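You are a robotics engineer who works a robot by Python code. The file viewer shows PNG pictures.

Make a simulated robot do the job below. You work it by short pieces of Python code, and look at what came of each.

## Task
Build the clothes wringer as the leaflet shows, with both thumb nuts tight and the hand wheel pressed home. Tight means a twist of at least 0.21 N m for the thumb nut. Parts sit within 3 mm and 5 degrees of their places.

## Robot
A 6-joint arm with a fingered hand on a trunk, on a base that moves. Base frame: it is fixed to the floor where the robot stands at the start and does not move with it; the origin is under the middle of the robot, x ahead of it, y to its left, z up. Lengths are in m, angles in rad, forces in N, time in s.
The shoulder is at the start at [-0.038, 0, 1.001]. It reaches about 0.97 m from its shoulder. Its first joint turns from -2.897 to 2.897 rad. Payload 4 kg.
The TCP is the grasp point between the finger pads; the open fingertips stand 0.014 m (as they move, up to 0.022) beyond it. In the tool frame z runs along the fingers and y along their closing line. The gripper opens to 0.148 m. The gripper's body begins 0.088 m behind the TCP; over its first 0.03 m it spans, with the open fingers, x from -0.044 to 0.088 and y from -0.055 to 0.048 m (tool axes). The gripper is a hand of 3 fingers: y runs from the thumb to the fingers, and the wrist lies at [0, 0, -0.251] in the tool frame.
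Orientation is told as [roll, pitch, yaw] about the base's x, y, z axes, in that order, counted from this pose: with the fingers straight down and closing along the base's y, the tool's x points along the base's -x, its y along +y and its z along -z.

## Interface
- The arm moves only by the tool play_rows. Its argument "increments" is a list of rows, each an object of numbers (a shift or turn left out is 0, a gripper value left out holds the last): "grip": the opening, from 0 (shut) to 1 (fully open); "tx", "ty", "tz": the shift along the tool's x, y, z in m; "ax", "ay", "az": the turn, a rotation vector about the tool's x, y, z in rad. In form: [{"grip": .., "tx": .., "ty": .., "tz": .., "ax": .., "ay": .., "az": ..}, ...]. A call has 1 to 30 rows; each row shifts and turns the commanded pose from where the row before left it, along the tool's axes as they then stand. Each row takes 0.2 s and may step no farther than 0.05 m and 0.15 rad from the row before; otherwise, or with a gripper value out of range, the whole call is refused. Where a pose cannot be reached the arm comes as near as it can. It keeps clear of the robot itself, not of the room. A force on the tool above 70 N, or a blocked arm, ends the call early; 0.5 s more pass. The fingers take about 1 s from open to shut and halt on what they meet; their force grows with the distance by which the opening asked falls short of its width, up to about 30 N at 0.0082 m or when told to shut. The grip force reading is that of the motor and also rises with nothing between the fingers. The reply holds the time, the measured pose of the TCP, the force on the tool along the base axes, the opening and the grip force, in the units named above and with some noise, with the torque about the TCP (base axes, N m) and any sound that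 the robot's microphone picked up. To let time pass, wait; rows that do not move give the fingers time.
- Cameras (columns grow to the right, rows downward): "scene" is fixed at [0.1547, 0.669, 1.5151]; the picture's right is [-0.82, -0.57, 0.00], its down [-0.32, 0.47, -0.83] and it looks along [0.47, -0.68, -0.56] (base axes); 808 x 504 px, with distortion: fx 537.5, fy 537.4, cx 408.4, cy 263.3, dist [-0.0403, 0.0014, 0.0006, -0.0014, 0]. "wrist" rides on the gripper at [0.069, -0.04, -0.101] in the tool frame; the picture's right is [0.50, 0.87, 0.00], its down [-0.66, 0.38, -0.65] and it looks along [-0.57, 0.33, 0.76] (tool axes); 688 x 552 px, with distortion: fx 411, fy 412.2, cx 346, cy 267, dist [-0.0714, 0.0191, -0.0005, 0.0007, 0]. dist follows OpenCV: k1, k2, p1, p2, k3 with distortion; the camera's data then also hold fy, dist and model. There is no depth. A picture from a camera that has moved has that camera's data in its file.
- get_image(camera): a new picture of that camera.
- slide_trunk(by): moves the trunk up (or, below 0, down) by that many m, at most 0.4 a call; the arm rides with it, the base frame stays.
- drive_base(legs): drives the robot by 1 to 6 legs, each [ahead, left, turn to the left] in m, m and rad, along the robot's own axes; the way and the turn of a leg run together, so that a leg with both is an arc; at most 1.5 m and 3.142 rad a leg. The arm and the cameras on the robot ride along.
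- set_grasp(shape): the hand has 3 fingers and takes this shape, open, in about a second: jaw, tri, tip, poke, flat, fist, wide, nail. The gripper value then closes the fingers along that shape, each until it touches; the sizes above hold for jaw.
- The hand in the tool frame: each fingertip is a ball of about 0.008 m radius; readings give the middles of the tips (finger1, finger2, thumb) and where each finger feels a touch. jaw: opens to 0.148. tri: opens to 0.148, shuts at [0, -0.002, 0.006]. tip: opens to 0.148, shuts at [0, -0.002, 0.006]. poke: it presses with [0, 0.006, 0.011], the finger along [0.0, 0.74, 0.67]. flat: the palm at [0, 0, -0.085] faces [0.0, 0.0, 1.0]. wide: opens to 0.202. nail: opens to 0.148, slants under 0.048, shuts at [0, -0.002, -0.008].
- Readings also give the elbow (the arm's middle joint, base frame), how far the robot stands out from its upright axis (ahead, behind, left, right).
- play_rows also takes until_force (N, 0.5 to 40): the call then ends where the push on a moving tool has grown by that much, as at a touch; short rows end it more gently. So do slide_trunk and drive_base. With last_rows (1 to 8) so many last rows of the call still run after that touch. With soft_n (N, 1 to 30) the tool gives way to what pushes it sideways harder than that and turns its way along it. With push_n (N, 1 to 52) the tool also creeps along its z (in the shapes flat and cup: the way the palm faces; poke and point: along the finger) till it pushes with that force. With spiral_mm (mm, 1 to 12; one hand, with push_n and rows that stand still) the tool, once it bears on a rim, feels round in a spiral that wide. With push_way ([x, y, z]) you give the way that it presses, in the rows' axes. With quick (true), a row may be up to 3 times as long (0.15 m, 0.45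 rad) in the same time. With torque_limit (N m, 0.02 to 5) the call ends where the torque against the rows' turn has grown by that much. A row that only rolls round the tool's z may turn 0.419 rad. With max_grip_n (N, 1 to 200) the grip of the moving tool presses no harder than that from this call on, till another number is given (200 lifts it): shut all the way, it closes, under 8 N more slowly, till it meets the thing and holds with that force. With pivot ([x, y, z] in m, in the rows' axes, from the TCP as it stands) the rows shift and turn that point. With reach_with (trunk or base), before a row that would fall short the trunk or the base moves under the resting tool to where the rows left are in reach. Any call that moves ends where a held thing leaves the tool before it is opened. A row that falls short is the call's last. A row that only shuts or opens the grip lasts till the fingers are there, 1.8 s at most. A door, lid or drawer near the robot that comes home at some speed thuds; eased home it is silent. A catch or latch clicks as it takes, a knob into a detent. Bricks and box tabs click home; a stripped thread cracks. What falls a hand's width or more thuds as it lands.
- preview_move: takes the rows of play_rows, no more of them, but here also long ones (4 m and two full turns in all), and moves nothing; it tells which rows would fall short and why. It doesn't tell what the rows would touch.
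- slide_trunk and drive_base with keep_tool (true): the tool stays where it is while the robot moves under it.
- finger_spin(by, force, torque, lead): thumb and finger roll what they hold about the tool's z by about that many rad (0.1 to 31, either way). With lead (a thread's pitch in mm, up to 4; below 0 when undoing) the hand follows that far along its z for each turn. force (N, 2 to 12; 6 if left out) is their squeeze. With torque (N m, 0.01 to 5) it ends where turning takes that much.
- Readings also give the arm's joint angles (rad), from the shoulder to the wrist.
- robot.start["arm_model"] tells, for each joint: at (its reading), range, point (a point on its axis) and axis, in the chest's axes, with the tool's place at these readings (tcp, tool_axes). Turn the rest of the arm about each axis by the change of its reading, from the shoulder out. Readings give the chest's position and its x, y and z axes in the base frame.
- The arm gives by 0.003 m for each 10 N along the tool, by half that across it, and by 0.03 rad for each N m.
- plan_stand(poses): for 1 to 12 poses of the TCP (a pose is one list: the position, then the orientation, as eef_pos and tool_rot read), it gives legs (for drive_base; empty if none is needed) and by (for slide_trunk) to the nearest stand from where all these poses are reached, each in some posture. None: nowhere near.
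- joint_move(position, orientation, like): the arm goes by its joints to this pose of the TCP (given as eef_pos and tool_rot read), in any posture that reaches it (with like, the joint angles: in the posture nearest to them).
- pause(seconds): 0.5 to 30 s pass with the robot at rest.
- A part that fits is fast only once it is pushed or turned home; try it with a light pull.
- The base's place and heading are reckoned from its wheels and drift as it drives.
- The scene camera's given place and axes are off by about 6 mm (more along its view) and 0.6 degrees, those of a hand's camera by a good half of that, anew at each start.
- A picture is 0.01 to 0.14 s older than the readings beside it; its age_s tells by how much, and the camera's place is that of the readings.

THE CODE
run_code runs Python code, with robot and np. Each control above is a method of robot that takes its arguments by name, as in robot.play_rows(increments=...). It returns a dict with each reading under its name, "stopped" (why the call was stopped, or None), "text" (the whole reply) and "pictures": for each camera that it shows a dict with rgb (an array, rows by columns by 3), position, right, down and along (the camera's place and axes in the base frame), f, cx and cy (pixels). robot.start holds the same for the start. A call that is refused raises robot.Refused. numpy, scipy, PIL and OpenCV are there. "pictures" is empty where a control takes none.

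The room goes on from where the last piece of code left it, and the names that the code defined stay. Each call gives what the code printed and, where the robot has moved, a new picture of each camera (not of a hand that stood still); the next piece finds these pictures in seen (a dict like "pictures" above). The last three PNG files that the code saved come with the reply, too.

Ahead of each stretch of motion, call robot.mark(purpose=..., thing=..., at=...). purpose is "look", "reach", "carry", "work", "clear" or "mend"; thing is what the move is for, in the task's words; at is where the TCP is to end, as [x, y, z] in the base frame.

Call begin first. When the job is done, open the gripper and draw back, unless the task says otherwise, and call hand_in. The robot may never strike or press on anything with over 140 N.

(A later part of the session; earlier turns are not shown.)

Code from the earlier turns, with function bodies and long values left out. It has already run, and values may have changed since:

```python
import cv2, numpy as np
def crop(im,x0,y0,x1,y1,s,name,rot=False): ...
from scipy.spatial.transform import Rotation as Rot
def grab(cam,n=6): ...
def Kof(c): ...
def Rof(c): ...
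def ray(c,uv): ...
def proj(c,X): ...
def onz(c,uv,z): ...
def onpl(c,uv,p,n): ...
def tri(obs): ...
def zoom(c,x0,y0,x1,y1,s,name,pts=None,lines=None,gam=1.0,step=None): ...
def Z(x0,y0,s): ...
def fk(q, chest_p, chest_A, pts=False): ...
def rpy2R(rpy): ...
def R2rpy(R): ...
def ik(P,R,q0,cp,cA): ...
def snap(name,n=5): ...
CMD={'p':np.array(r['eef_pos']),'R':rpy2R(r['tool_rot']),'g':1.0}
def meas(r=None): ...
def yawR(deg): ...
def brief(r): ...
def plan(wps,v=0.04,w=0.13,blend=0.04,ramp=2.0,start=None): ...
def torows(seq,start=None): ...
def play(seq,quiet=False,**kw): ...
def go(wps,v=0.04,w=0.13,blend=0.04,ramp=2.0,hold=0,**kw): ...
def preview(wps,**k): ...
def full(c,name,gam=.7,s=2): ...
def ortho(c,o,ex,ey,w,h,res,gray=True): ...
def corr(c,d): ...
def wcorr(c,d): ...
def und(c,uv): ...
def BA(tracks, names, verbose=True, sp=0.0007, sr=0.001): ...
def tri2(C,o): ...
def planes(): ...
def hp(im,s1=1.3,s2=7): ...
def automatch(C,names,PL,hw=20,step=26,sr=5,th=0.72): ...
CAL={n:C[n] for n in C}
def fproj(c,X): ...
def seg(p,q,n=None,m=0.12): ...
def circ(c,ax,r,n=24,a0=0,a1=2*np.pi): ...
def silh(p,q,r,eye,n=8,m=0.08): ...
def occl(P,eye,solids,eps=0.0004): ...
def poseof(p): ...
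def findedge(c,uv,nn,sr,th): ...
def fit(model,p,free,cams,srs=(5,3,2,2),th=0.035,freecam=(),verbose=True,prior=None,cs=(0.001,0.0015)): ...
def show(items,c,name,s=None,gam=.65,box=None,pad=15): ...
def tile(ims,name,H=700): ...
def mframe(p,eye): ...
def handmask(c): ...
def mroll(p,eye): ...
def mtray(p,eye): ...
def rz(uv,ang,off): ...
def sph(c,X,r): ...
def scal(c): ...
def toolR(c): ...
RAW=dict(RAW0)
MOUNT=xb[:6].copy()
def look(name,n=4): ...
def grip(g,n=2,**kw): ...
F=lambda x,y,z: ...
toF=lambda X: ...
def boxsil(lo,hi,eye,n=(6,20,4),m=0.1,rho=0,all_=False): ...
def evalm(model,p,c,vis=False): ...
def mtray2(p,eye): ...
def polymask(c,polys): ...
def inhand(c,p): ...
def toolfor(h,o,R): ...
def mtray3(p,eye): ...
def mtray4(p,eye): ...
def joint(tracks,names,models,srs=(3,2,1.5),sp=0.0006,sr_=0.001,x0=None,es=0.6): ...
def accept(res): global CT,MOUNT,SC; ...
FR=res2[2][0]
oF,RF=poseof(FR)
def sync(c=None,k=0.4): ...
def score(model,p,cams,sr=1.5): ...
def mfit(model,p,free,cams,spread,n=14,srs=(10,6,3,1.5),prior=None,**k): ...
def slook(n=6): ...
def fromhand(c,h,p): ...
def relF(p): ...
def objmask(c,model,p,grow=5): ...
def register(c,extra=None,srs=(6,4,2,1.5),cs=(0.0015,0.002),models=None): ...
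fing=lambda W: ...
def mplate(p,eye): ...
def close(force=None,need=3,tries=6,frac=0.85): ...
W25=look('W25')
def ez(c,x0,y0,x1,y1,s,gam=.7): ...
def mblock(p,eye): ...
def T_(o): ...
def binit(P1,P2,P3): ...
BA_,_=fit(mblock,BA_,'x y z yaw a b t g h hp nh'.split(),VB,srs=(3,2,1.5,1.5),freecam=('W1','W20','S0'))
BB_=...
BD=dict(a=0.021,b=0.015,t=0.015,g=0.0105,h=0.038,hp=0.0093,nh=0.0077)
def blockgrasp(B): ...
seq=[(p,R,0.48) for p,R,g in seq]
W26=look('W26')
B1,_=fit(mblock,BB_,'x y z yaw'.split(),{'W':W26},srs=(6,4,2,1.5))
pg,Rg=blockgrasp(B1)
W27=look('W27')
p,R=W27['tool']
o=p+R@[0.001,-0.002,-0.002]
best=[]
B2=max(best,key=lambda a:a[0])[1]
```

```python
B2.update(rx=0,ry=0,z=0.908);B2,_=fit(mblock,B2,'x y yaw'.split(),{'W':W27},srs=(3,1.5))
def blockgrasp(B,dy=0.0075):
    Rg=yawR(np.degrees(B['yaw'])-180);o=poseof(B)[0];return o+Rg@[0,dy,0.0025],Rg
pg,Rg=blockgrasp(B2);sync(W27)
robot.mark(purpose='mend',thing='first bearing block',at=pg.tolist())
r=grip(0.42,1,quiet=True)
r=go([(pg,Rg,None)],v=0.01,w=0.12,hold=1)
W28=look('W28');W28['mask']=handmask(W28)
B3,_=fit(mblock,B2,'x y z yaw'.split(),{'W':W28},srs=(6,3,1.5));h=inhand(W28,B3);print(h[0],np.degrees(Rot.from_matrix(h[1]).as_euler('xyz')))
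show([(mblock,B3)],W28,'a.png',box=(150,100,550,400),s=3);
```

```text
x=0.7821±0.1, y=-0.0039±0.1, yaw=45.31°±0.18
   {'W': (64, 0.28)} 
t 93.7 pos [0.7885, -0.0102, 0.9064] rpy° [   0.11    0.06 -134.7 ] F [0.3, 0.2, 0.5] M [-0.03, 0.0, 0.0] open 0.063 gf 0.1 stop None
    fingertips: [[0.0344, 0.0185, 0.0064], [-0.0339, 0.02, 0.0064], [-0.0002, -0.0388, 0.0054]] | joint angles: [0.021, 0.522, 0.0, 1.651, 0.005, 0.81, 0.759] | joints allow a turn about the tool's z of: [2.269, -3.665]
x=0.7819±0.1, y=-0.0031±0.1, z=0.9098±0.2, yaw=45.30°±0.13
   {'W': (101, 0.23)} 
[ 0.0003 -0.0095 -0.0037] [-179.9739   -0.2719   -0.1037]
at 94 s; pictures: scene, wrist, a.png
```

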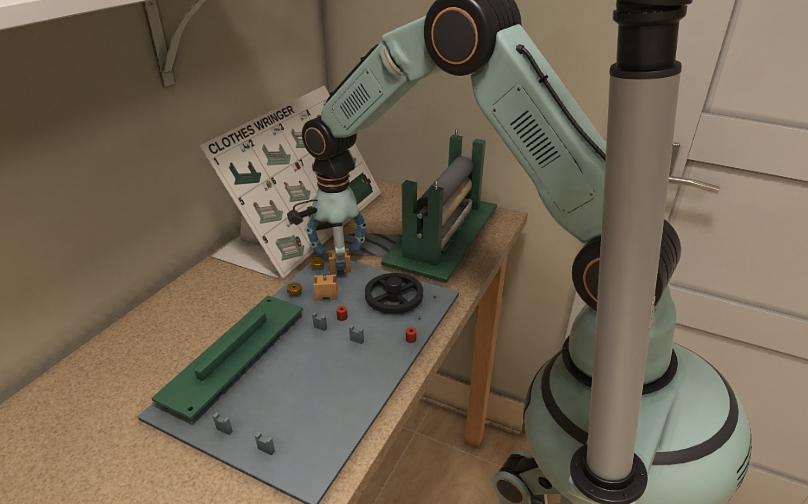

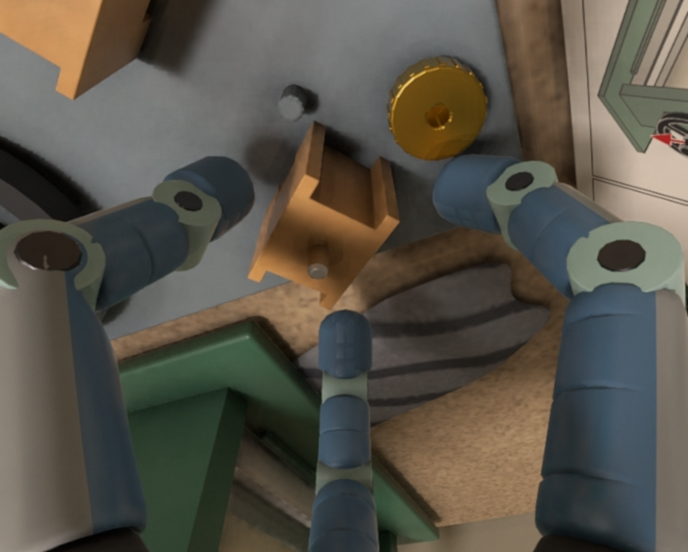

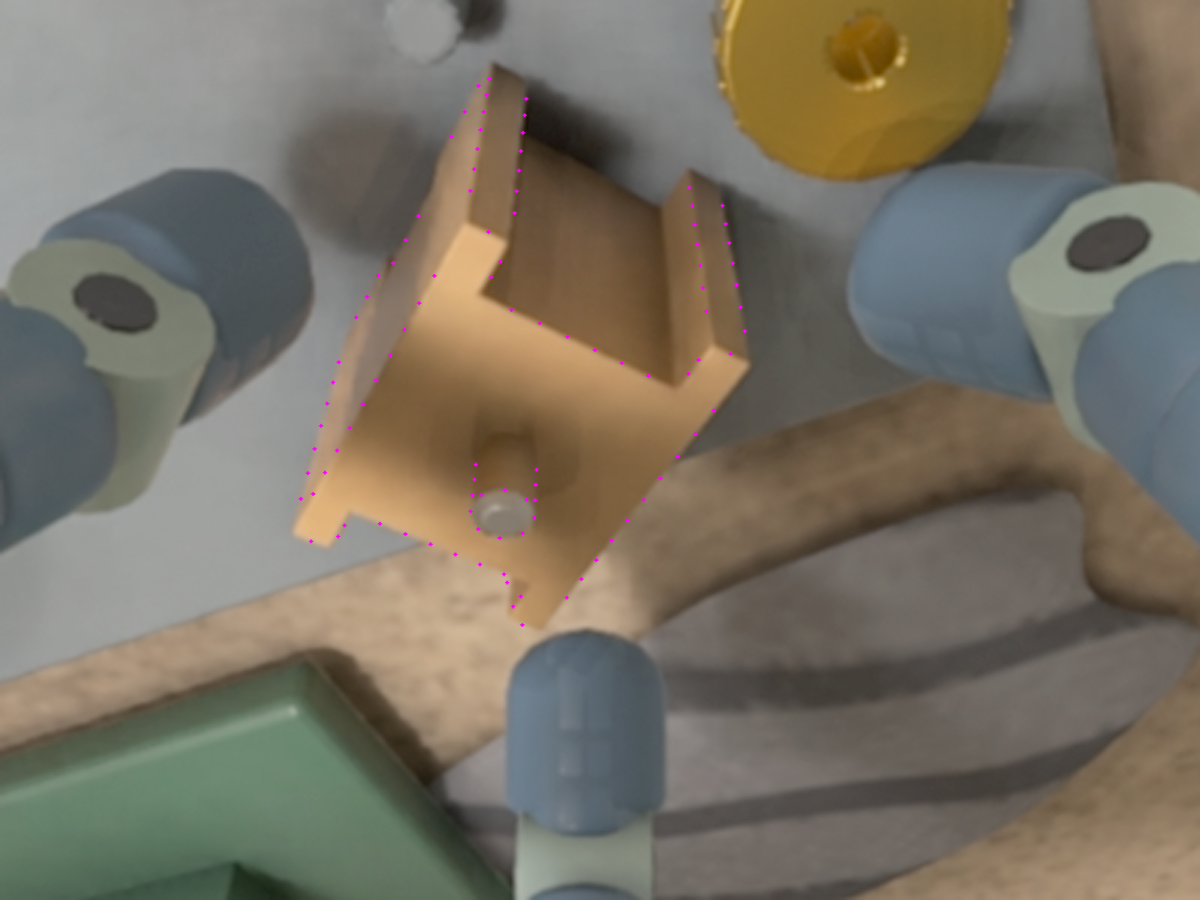

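```python
r=grip(0.0,3,max_grip_n=5)
W29=look('W29');W29['mask']=handmask(W29)
B4=mfit(mblock,dict(B3,rx=0,ry=0),'x y z yaw rx ry'.split(),{'W':W29},dict(x=.002,y=.002,yaw=.06),n=6);h=inhand(W29,B4);print(h[0],np.degrees(Rot.from_matrix(h[1]).as_euler('xyz')))
show([(mblock,B4)],W29,'a.png',box=(150,100,550,400),s=3);
```

```text
t 95.6 pos [0.7885, -0.0102, 0.9062] rpy° [   0.      0.11 -134.59] F [0.2, -0.1, 0.1] M [0.01, 0.02, 0.0] open 0.0393 gf 3.2 stop None
    mean force: [-0.02, 0.14, 0.22] | fingertips: [[0.0185, 0.012, 0.0047], [-0.0221, 0.0144, 0.0048], [-0.0001, -0.0292, 0.0062]] | touch: [[0.0192, 0.0057, 0.0046], [-0.018, 0.0091, 0.0049], [0.0009, -0.0227, 0.0058]] | joint angles: [0.021, 0.522, 0.0, 1.651, 0.005, 0.81, 0.757] | joints allow a turn about the tool's z of: [2.269, -3.665]
score 68.8
x=0.7835±0.1, y=-0.0031±0.1, z=0.9098±0.2, yaw=50.06°±0.15, rx=-0.52°±0.14, ry=-0.30°±0.22
   {'W': (90, 0.21)} 
[ 0.0014 -0.0083 -0.004 ] [179.5377   0.0455  -4.7274]
at 96 s; pictures: scene, wrist, a.png
```

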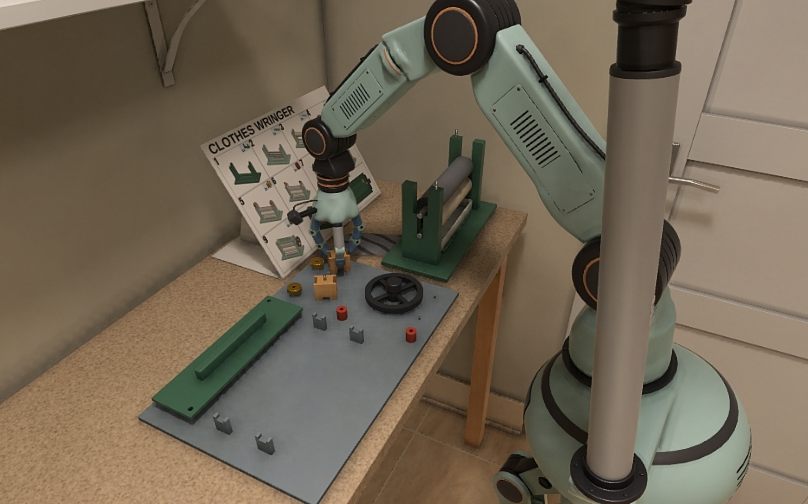

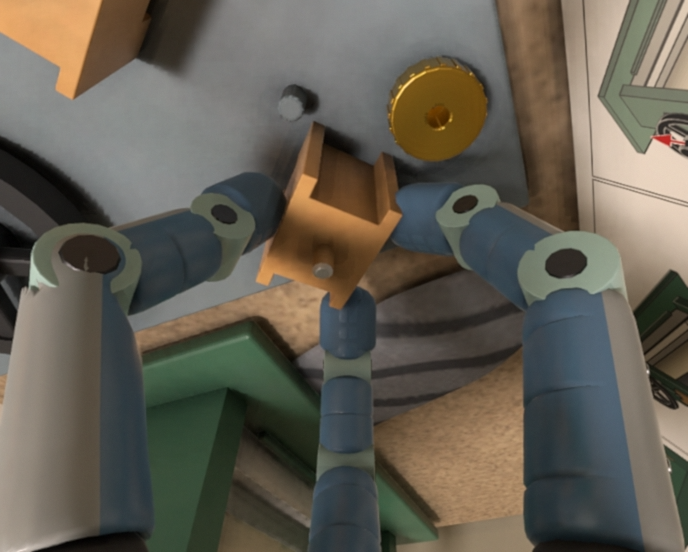

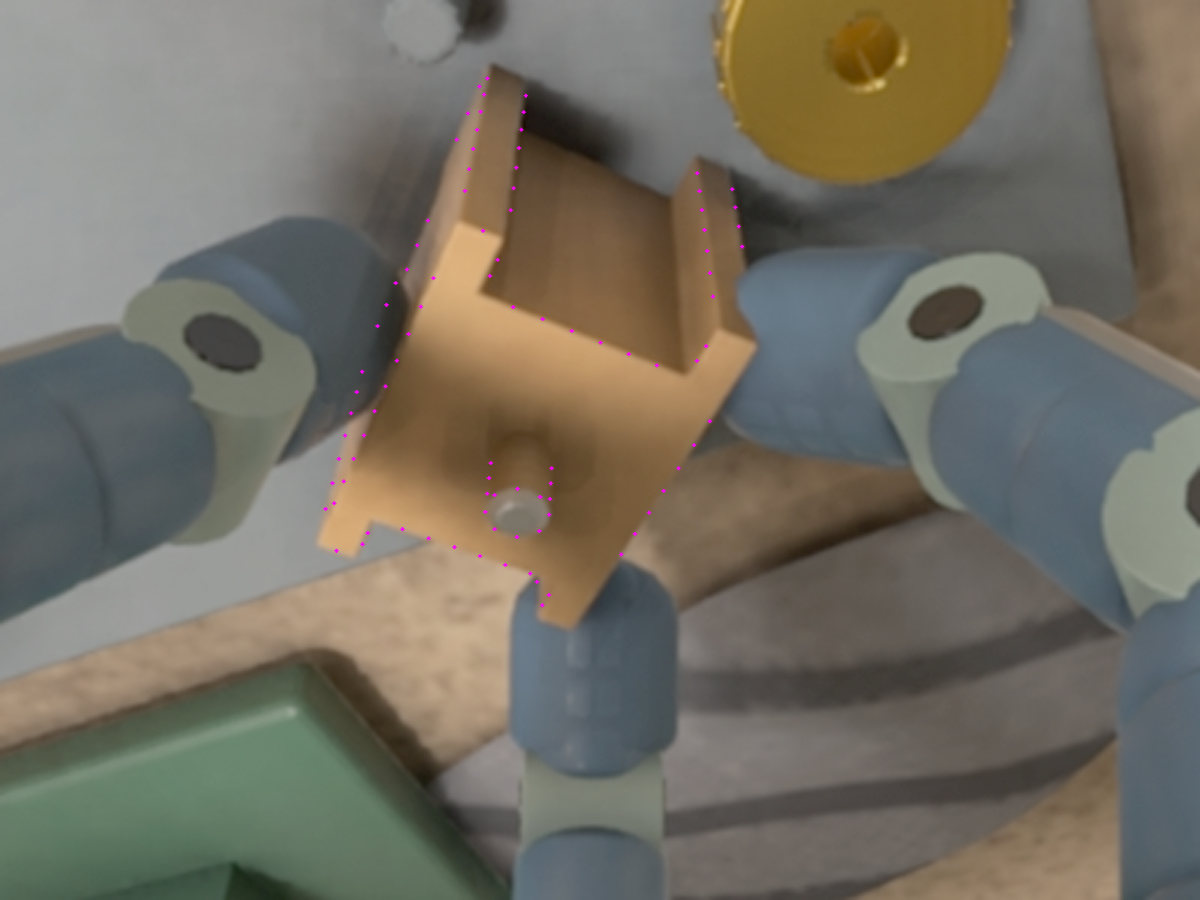

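```python
r=grip(0.0,3,max_grip_n=12)
W30=look('W30');W30['mask']=handmask(W30)
B5=mfit(mblock,B4,'x y z yaw rx ry'.split(),{'W':W30},dict(x=.002,y=.002,yaw=.06),n=6);hB=inhand(W30,B5);print(hB[0],np.degrees(Rot.from_matrix(hB[1]).as_euler('xyz')))
show([(mblock,B5)],W30,'a.png',box=(150,100,550,400),s=3);
```

```text
t 96.7 pos [0.7885, -0.0102, 0.9063] rpy° [   0.      0.11 -134.59] F [-1.1, 0.1, 0.2] M [-0.02, 0.02, -0.02] open 0.0339 gf 9.7 stop None
    mean force: [0.15, 0.19, 0.13] | fingertips: [[0.02, 0.0124, 0.0064], [-0.0156, 0.0082, 0.0035], [0.0001, -0.0235, 0.0049]] | touch: [[0.0178, 0.0064, 0.0051], [-0.0099, 0.0086, 0.0035], [0.0018, -0.0192, 0.0047]] | joint angles: [0.021, 0.522, 0.0, 1.651, 0.005, 0.81, 0.757] | joints allow a turn about the tool's z of: [2.269, -3.665]
score 28.8
x=0.7859±0.1, y=0.0045±0.2, z=0.9200±0.3, yaw=51.64°±0.19, rx=-2.34°±0.20, ry=5.20°±0.37
   {'W': (44, 0.24)} 
[ 0.0086 -0.012  -0.014 ] [177.7271  -5.4511  -6.3183]
at 97 s; pictures: scene, wrist, a.png
```

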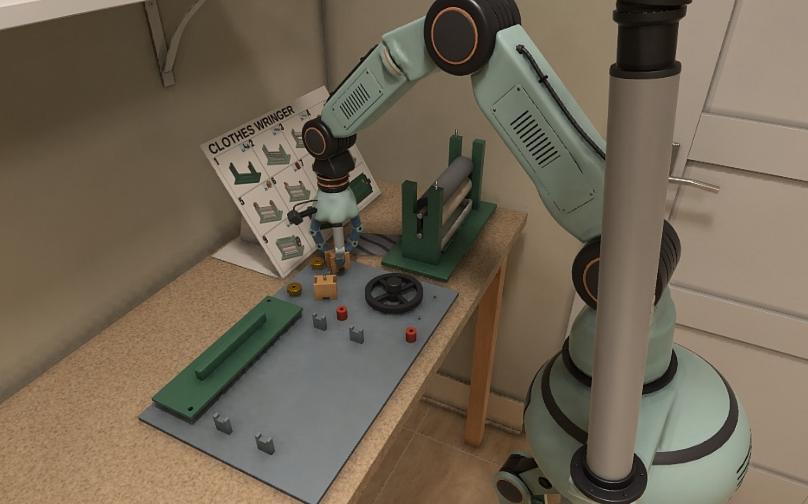

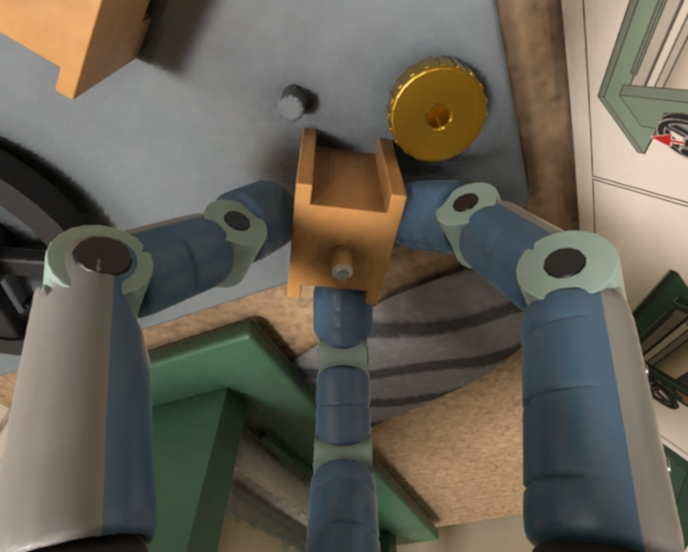

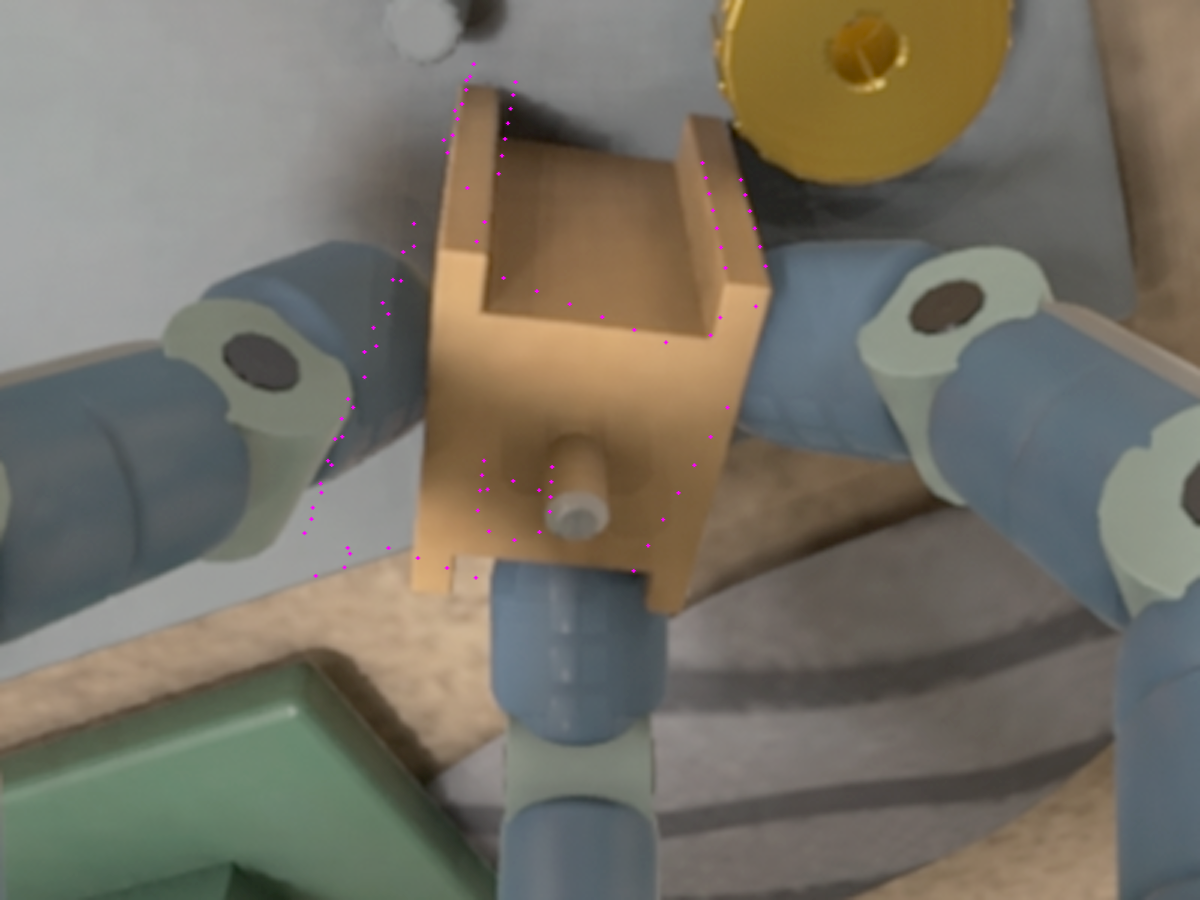

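```python
p,R=W30['tool'];o=p+R@[0.001,-0.002,-0.004]
W30['mask']=polymask(W30,[[(0,230),(210,195),(245,178),(288,178),(290,240),(260,275),(150,320),(0,400)],[(408,180),(490,180),(620,250),(620,330),(510,300),(400,250)],[(312,292),(372,292),(380,552),(305,552)]])
B5=mfit(mblock,dict(B4,x=o[0],y=o[1],z=0.9098,yaw=np.radians(71),rx=0,ry=0),'x y z yaw rx ry'.split(),{'W':W30},dict(x=.002,y=.002,yaw=.06),n=8);print(inhand(W30,B5)[0])
show([(mblock,B5)],W30,'a.png',box=(150,100,550,400),s=3);
```

```text
score 73.0
x=0.7885±0.0, y=-0.0040±0.1, z=0.9107±0.2, yaw=66.58°±0.15, rx=2.13°±0.17, ry=-0.12°±0.22
   {'W': (87, 0.22)} 
[ 0.0043 -0.0041 -0.0048]
at 97 s; pictures: a.png
```

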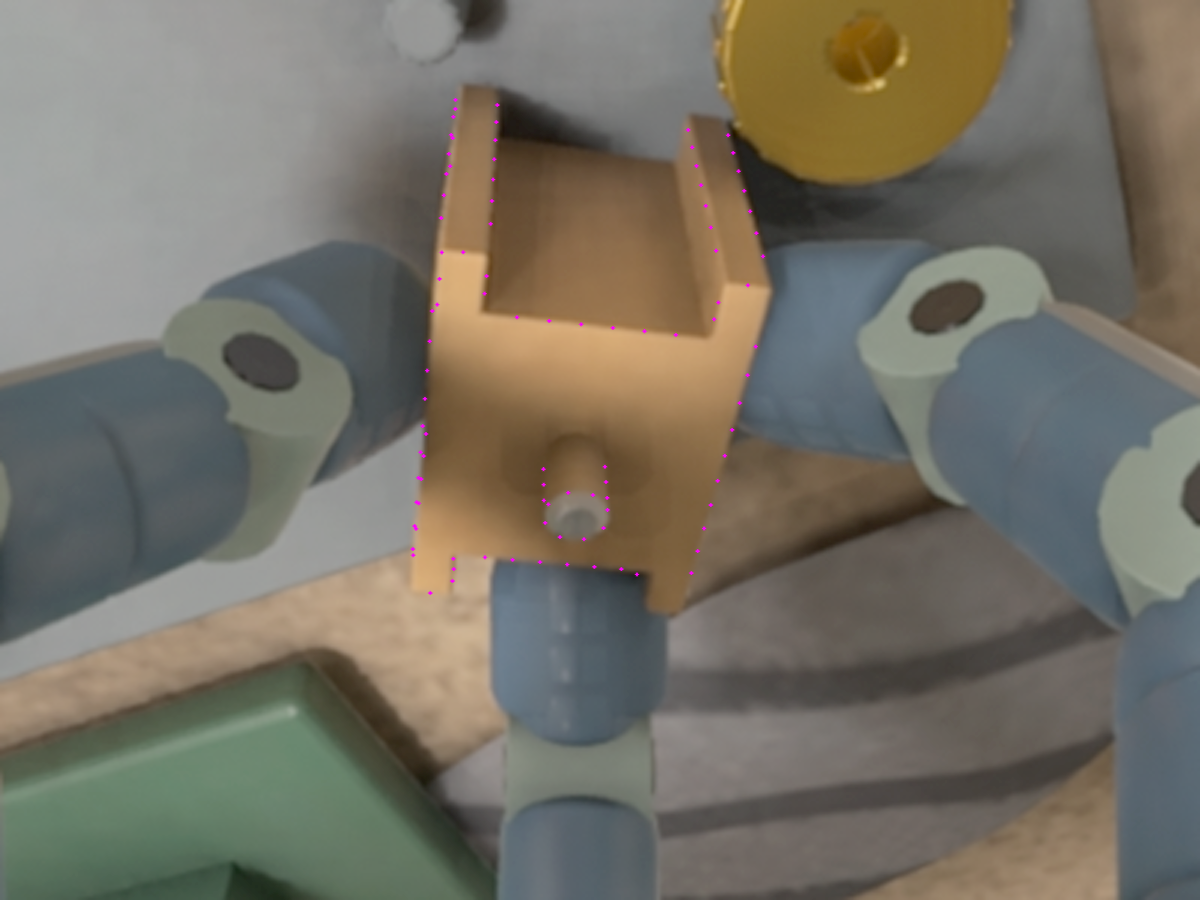

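```python
B5.update(rx=0,ry=0,z=0.9095)
pg,Rg=blockgrasp(B5,0.0155);pg[2]=0.9062;sync(W30)
robot.mark(purpose='mend',thing='first bearing block',at=pg.tolist())
r=grip(0.5,1,quiet=True)
r=go([(pg,Rg,None)],v=0.01,w=0.12,hold=1,quiet=True)
W31=look('W31');W31['mask']=handmask(W31)
B6,_=fit(mblock,B5,'x y z yaw'.split(),{'W':W31},srs=(6,3,1.5));h=inhand(W31,B6);e=np.degrees(Rot.from_matrix(h[1]).as_euler('xyz'));print(h[0],e)
if abs(h[0][0])<0.0025 and -0.019<h[0][1]<-0.013 and abs(e[2])<3:
    r=grip(0.0,3,max_grip_n=5)
    W32=look('W32');W32['mask']=handmask(W32)
    B7=mfit(mblock,dict(B6,rx=0,ry=0),'x y z yaw rx ry'.split(),{'W':W32},dict(x=.002,y=.002,yaw=.06),n=6);h=inhand(W32,B7);print(h[0],np.degrees(Rot.from_matrix(h[1]).as_euler('xyz')))
    show([(mblock,B7)],W32,'a.png',box=(150,100,550,400),s=3)
```

```text
x=0.7883±0.0, y=-0.0044±0.1, z=0.9085±0.2, yaw=67.62°±0.12
   {'W': (95, 0.21)} 
[-0.0001 -0.0162 -0.0028] [179.8503   0.158   -1.1071]
t 101.8 pos [0.8034, -0.0106, 0.9057] rpy° [  -0.11   -0.23 -113.62] F [-0.1, 0.2, 0.9] M [-0.01, 0.01, 0.0] open 0.0359 gf 3.2 stop None
    mean force: [-0.25, 0.16, 0.24] | fingertips: [[0.0219, 0.0129, 0.0051], [-0.0201, 0.0106, 0.0053], [0.0006, -0.0253, 0.0045]] | touch: [[0.0189, 0.0076, 0.005], -, [0.0017, -0.0178, 0.0052]] | joint angles: [0.019, 0.555, 0.0, 1.583, 0.0, 0.85, 0.393] | joints allow a turn about the tool's z of: [2.618, -3.316]
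score 19.1
x=0.7899±0.1, y=-0.0031±0.2, z=0.9106±0.3, yaw=65.91°±0.21, rx=2.43°±0.29, ry=-1.72°±0.30
   {'W': (33, 0.19)} 
[ 0.0016 -0.0152 -0.005 ] [-177.6959    1.8775    0.5058]
at 102 s; pictures: scene, wrist, a.png
```

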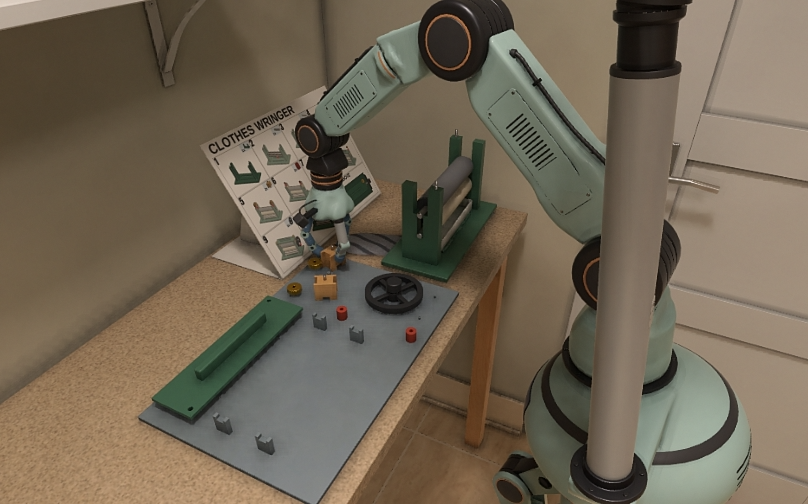

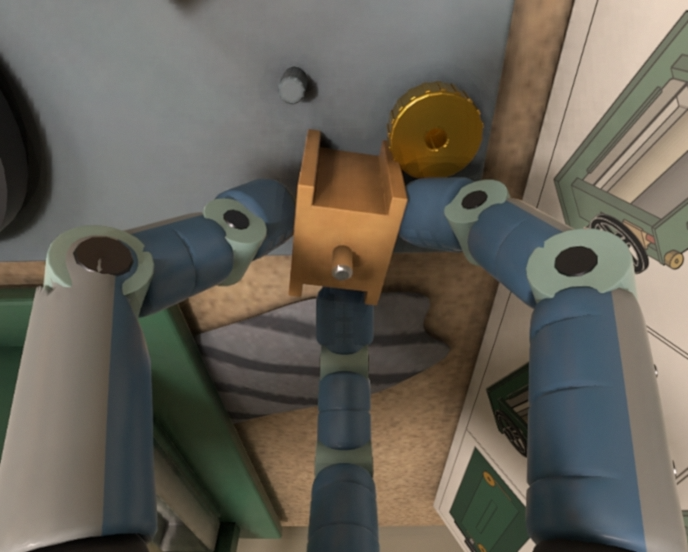

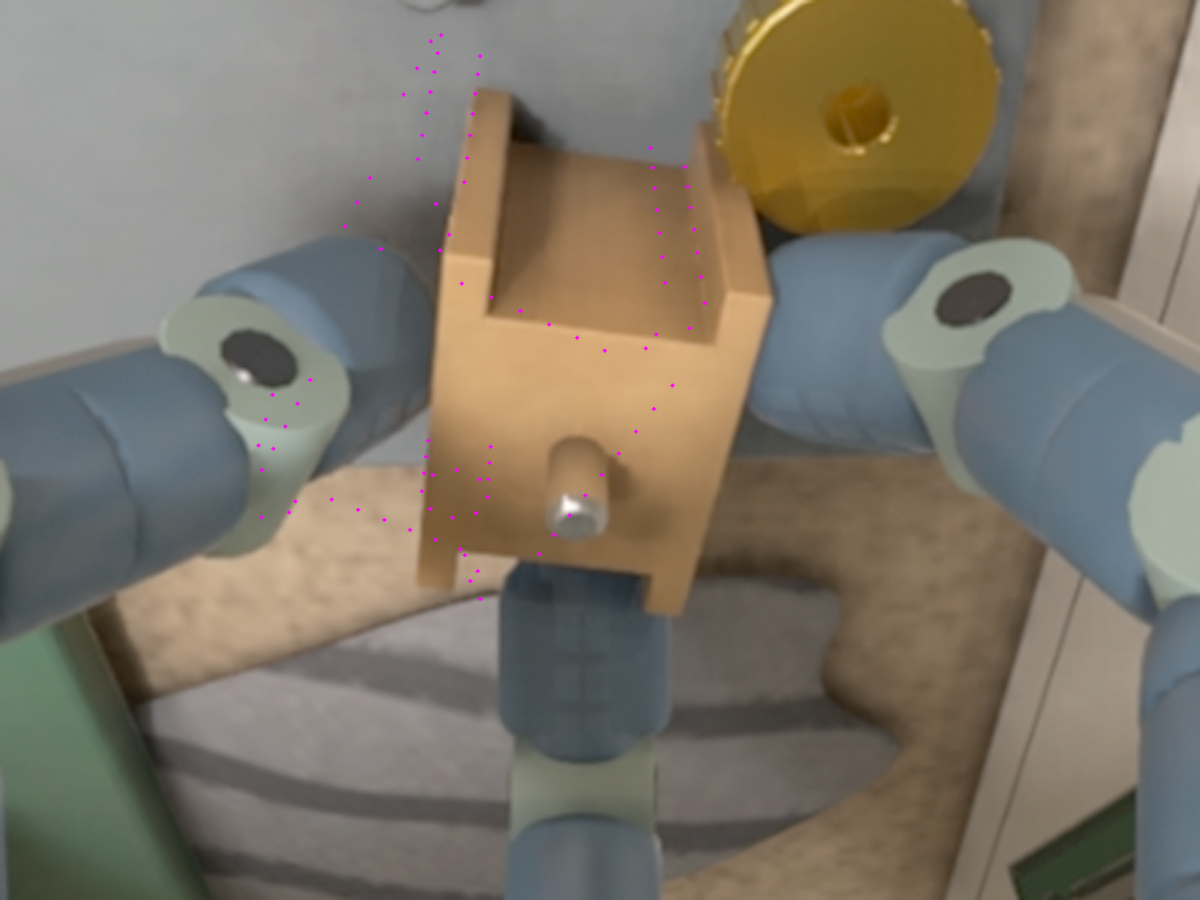

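```python
robot.mark(purpose='carry',thing='first bearing block',at=F(0,-0.13,0.19).tolist())
r=grip(0.0,3,max_grip_n=12,quiet=True);sync(W32);p0=CMD['p'].copy()
r=go([(p0+[-0.002,-0.002,0.02],None,None),(p0+[-0.005,-0.005,0.07],None,None)],v=0.02,hold=1)
W33=look('W33');W33['mask']=W30['mask']
h0=inhand(W30,dict(B5,z=0.9107,rx=np.radians(2.13)))
B8=mfit(mblock,fromhand(W33,h0,B5),'x y z yaw rx ry'.split(),{'W':W33},dict(x=.002,y=.002,yaw=.04),n=6);hB=inhand(W33,B8);print(hB[0],np.degrees(Rot.from_matrix(hB[1]).as_euler('xyz')))
show([(mblock,B8)],W33,'a.png',box=(150,0,600,400),s=2.6);
```

```text
t 104.3 pos [0.7968, -0.0143, 0.9764] rpy° [  -0.11   -0.23 -113.62] F [1.1, 1.3, -0.1] M [-0.01, 0.0, -0.03] open 0.0321 gf 11.8 stop None
    fingertips: [[0.0211, 0.0111, 0.0057], [-0.0135, 0.0084, 0.0028], [-0.0001, -0.0229, 0.0055]] | touch: [[0.0187, 0.0066, 0.0049], [-0.0085, 0.0058, 0.0032], [0.0019, -0.018, 0.0051]] | joint angles: [0.026, 0.445, 0.0, 1.555, 0.002, 0.99, 0.386] | joints allow a turn about the tool's z of: [2.618, -3.316]
score 69.9
x=0.7957±0.0, y=-0.0097±0.1, z=0.9794±0.2, yaw=90.23°±0.20, rx=0.18°±0.19, ry=2.13°±0.23
   {'W': (79, 0.2)} 
[ 0.0037 -0.0028 -0.003 ] [-179.9763   -2.0527  -23.7645]
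at 104 s; pictures: scene, wrist, a.png
```

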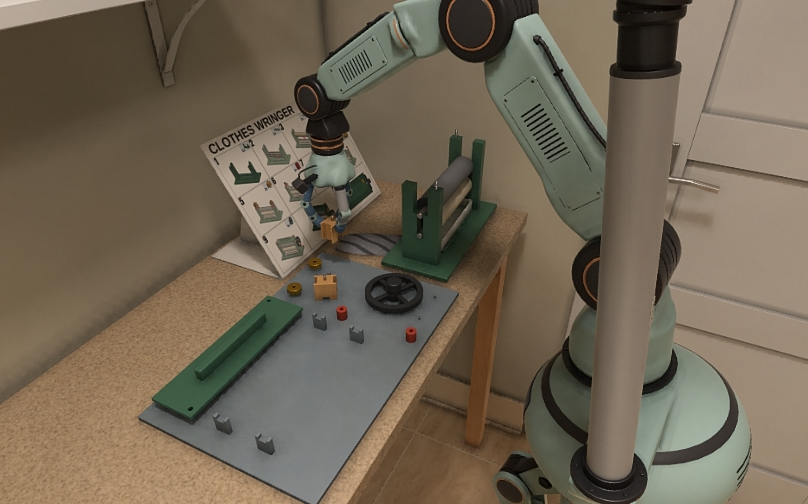

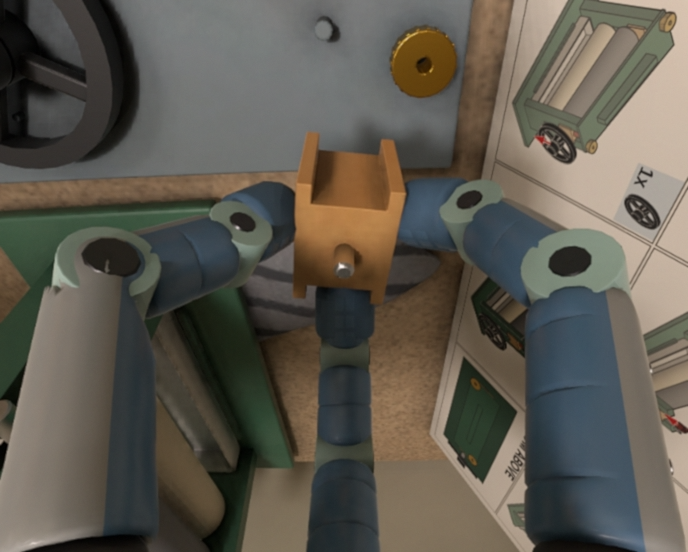

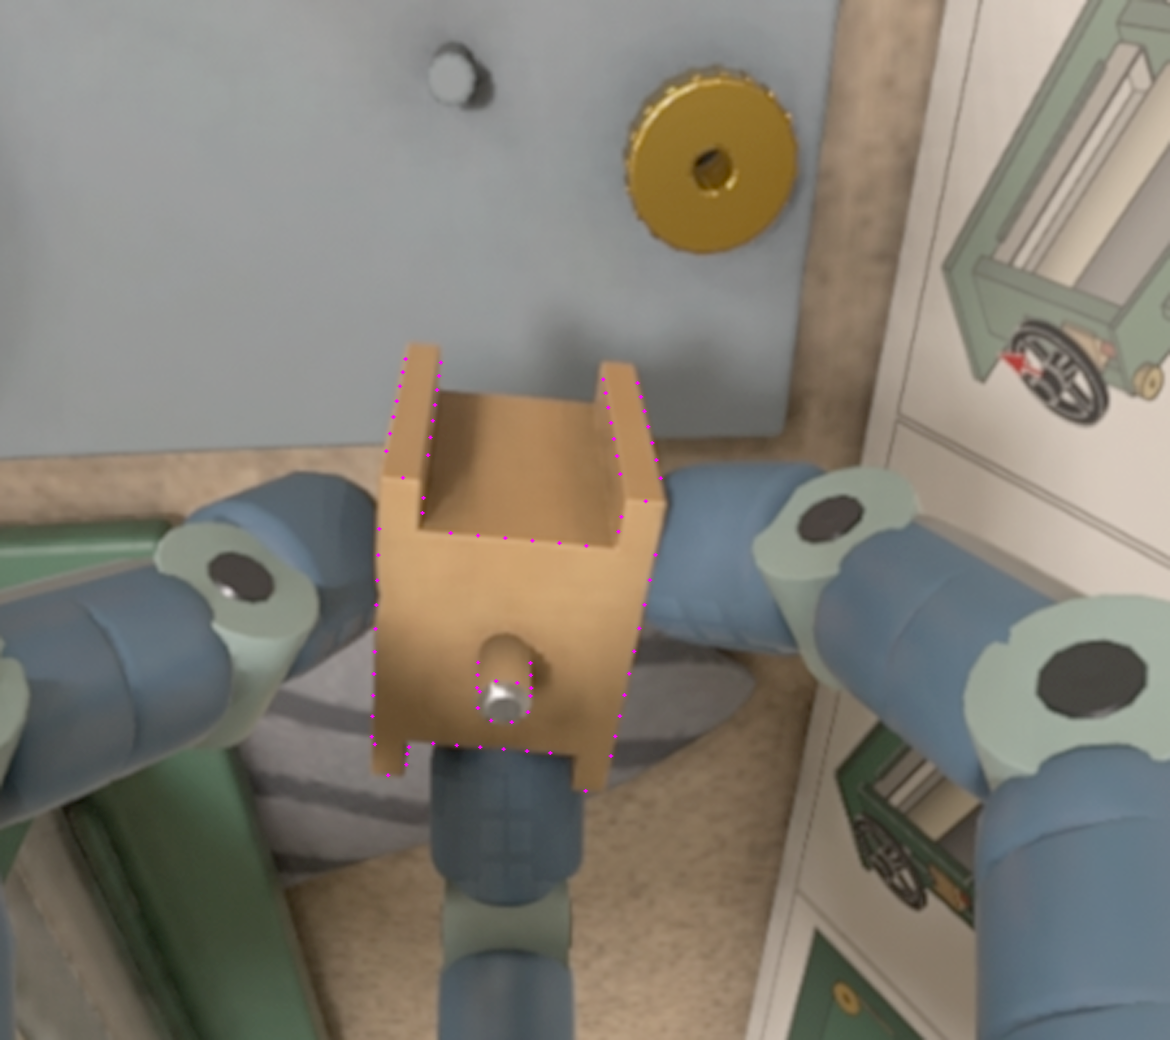

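```python
S=CAL['S0'];wp=onz(S,(0,405),0.862);wq=onz(S,(200,262),0.862);print(wp,wq)
d=(wp-wq)/np.linalg.norm(wp-wq);nw=np.array([d[1],-d[0],0])
for off in(0,0.05): print([onpl(S,uv,wp+off*nw,nw).round(3) for uv in[(168,85),(153,0)]])
for off in(-0.1,-0.15,-0.2): print('shelf edge',[onpl(S,uv,wp+off*nw,nw).round(3) for uv in[(0,31),(135,0)]])
zoom(S,0,0,260,130,4,'b.png',gam=.7)
sync(W33);RB=RF
a=toolfor(hB,F(0.09,0.17,0.245),Rot.from_euler('z',65,degrees=True).as_matrix());b=toolfor(hB,F(0,-0.125,0.255),RB);c_=toolfor(hB,F(0,-0.13,0.221),RB)
preview([a,b,c_])
```

```text
[0.9907 0.578  0.862 ] [1.0524 0.1422 0.862 ]
[array([1.056, 0.113, 1.233]), array([1.058, 0.103, 1.374])]
[array([1.112, 0.079, 1.216]), array([1.113, 0.068, 1.365])]
shelf edge [array([0.915, 0.398, 1.393]), array([0.943, 0.203, 1.397])]
shelf edge [array([0.862, 0.417, 1.402]), array([0.888, 0.235, 1.405])]
shelf edge [array([0.809, 0.436, 1.411]), array([0.833, 0.268, 1.414])]
every row is in reach
fingertips at the last pose, as now bent (base frame): [[0.715, -0.395, 1.09], [0.682, -0.383, 1.091], [0.703, -0.356, 1.09]]
at 104 s; pictures: scene, wrist, b.png
```

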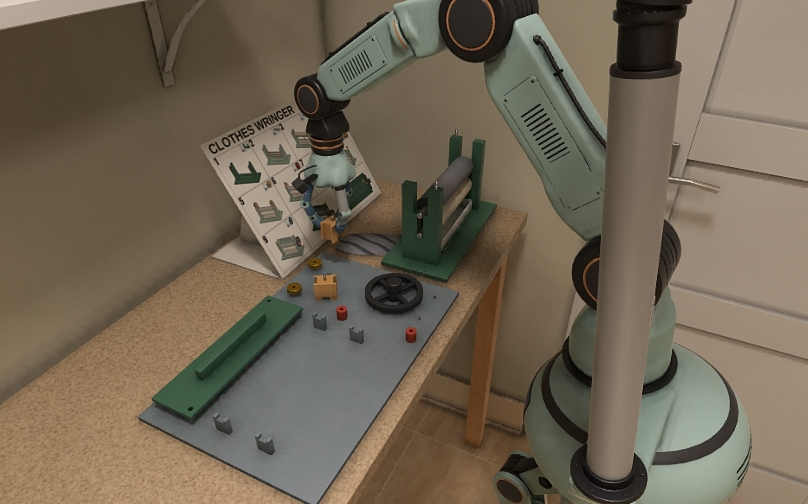

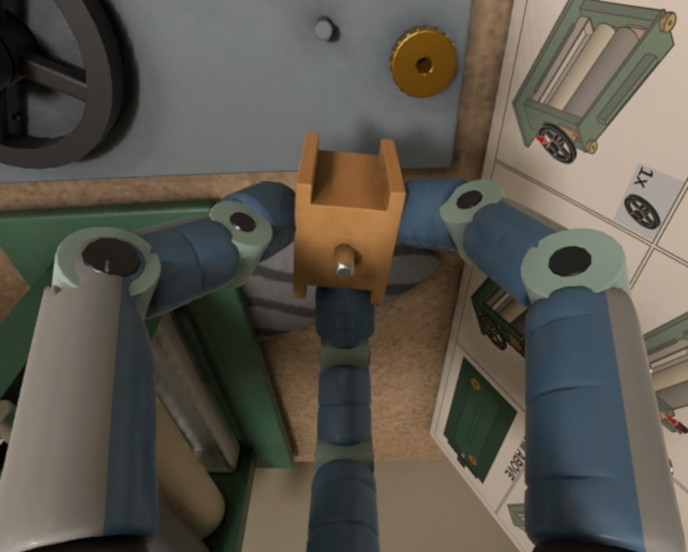

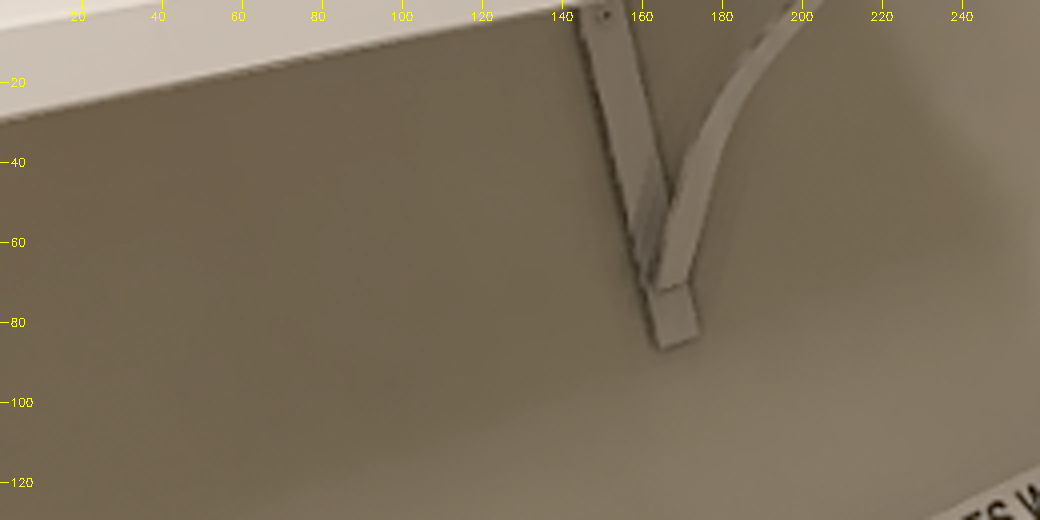

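```python
r=go([a,b,c_],v=0.035,blend=0.05,hold=1)
W34=look('W34');W34['mask']=W30['mask'];S34=slook(8)
B9=fromhand(W34,hB,B8);B9,_=fit(mblock,B9,'x y z yaw rx ry'.split(),{'W':W34},srs=(3,1.5));hB=inhand(W34,B9);print(relF(B9),hB[0])
tile([show([(mblock,B9),(mframe,FR)],S34,None,box=(435,90,505,175)),show([(mblock,B9),(mframe,FR)],W34,None,box=(100,0,600,420),s=2.2)],'a.png',900)
```

```text
t 108.3 pos [0.6973, -0.3771, 1.0944] rpy° [ -0.57   2.06 165.99] F [0.6, -0.1, 0.4] M [0.04, -0.01, -0.04] open 0.0325 gf 11.8 stop None
    fingertips: [[0.0211, 0.0111, 0.0057], [-0.0135, 0.0084, 0.0028], [-0.0001, -0.0229, 0.0055]] | touch: [[0.0193, 0.0065, 0.0043], [-0.0094, 0.0047, 0.0018], [0.0019, -0.0179, 0.0049]] | joint angles: [0.759, 0.468, 0.0, 1.227, 0.136, 1.311, 1.03] | joints allow a turn about the tool's z of: [1.92, -4.014]
x=0.7024±0.1, y=-0.3756±0.0, z=1.0976±0.2, yaw=10.64°±0.17, rx=-0.43°±0.19, ry=0.25°±0.23
   {'W': (83, 0.22)} 
(array([   1.6, -129.8,  220.5]), array([-0.43,  0.25,  0.94])) [ 0.004  -0.0033 -0.0032]
at 108 s; pictures: scene, wrist, a.png
```

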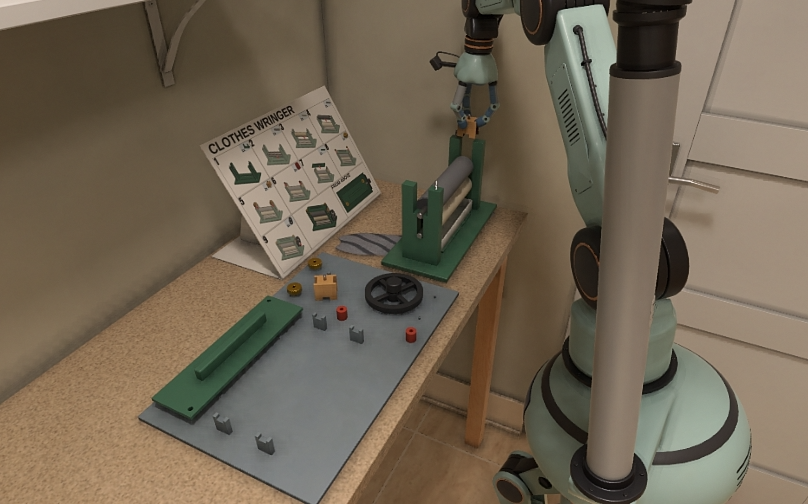

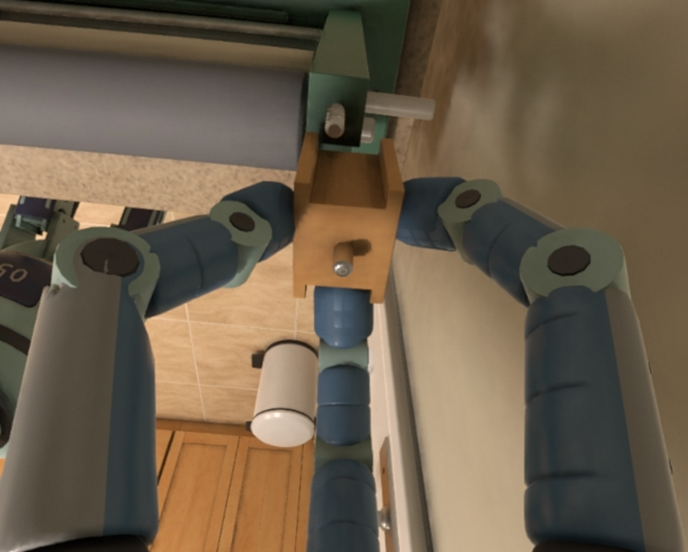

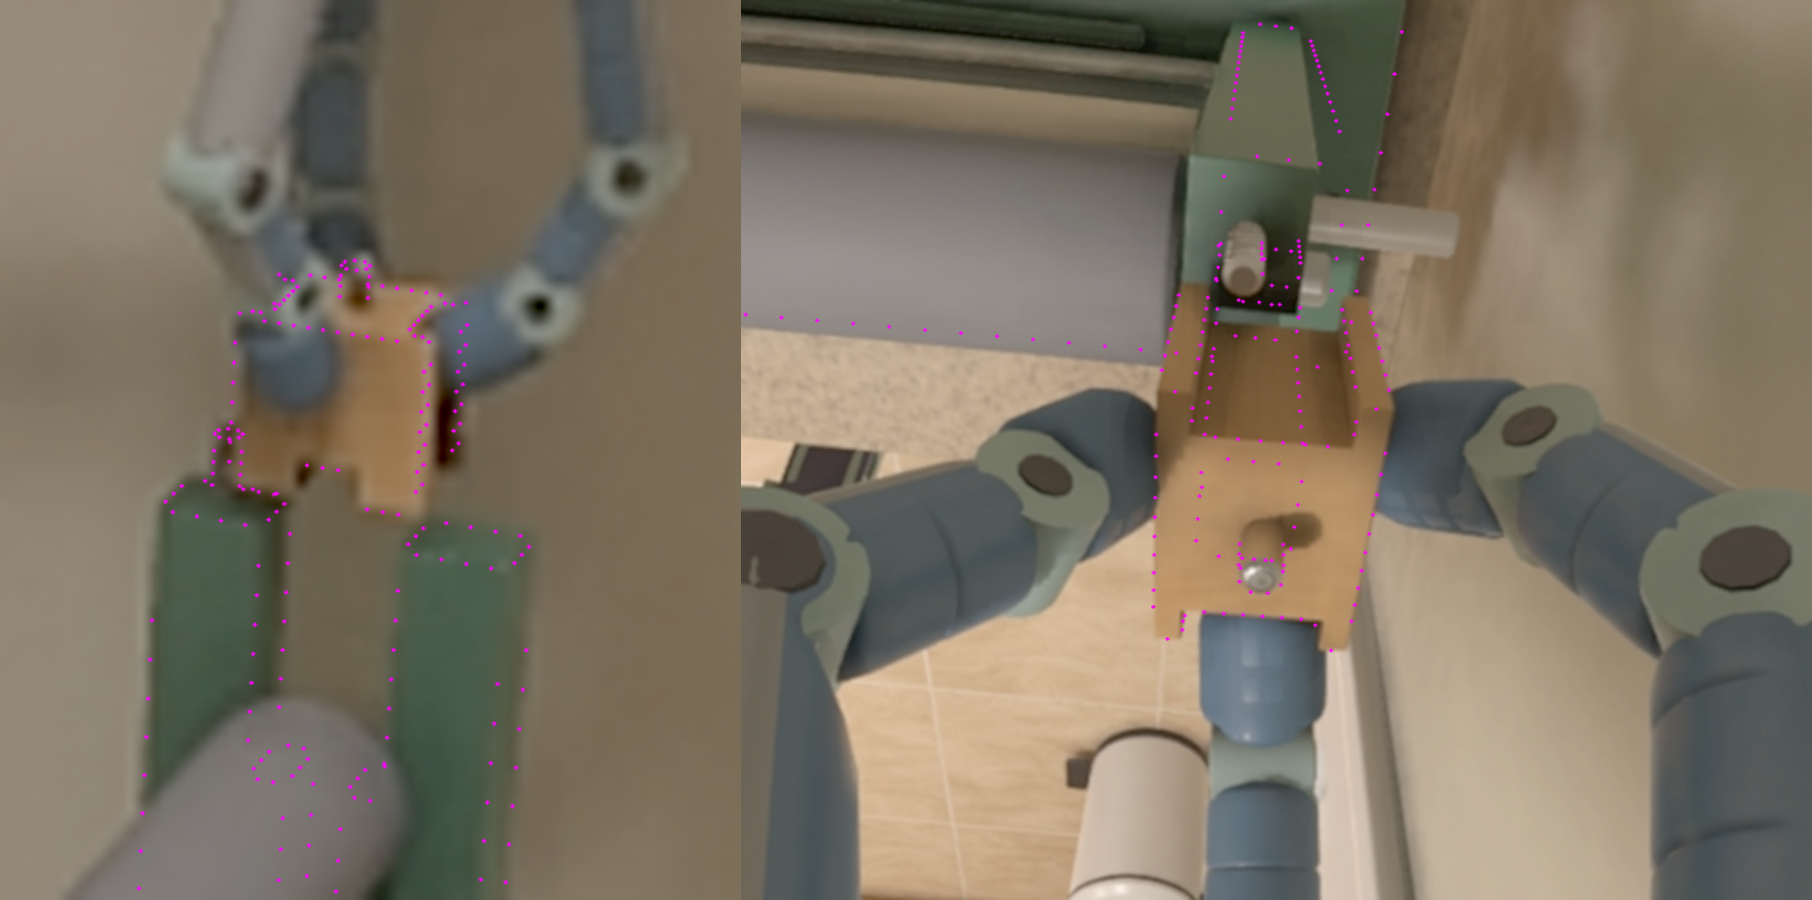

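```python
def rawreg(n,mask,init=np.zeros(6),srs=(6,4,2,1.5)):
    c=wcorr(corr(RAW[n],MOUNT),init);c['mask']=mask
    _,cc=fit(mframe,FR,[],{'c':c},srs=srs,freecam=('c',),cs=(0.003,0.003));o=corr(RAW[n],MOUNT)
    return np.r_[cc['c']['position']-o['position'],Rot.from_matrix(Rof(cc['c']).T@Rof(o)).as_rotvec()],cc['c']
W34['fmask']=W34['mask']|objmask(W34,mblock,B9,4)|polymask(W34,[[(0,10),(312,25),(300,175),(0,175)],[(366,88),(440,88),(440,150),(360,150)]])
d34,c=rawreg('W34',W34['fmask'],np.r_[RF@[0,-0.0055,0],0,0,0]);print(d34*1e3)
zoom(c,280,0,460,180,6,'a.png',gam=.6);show([(mframe,FR)],c,'b.png',box=(280,0,460,180),s=6);
```

```text
{'c': (60, 0.3)} [-0.1 -1.7 -5.8 11.5  4.5  1.2]
[ 0.807  -7.0829 -5.7682 11.4903  4.4954  1.1634]
at 108 s; pictures: a.png, b.png
```

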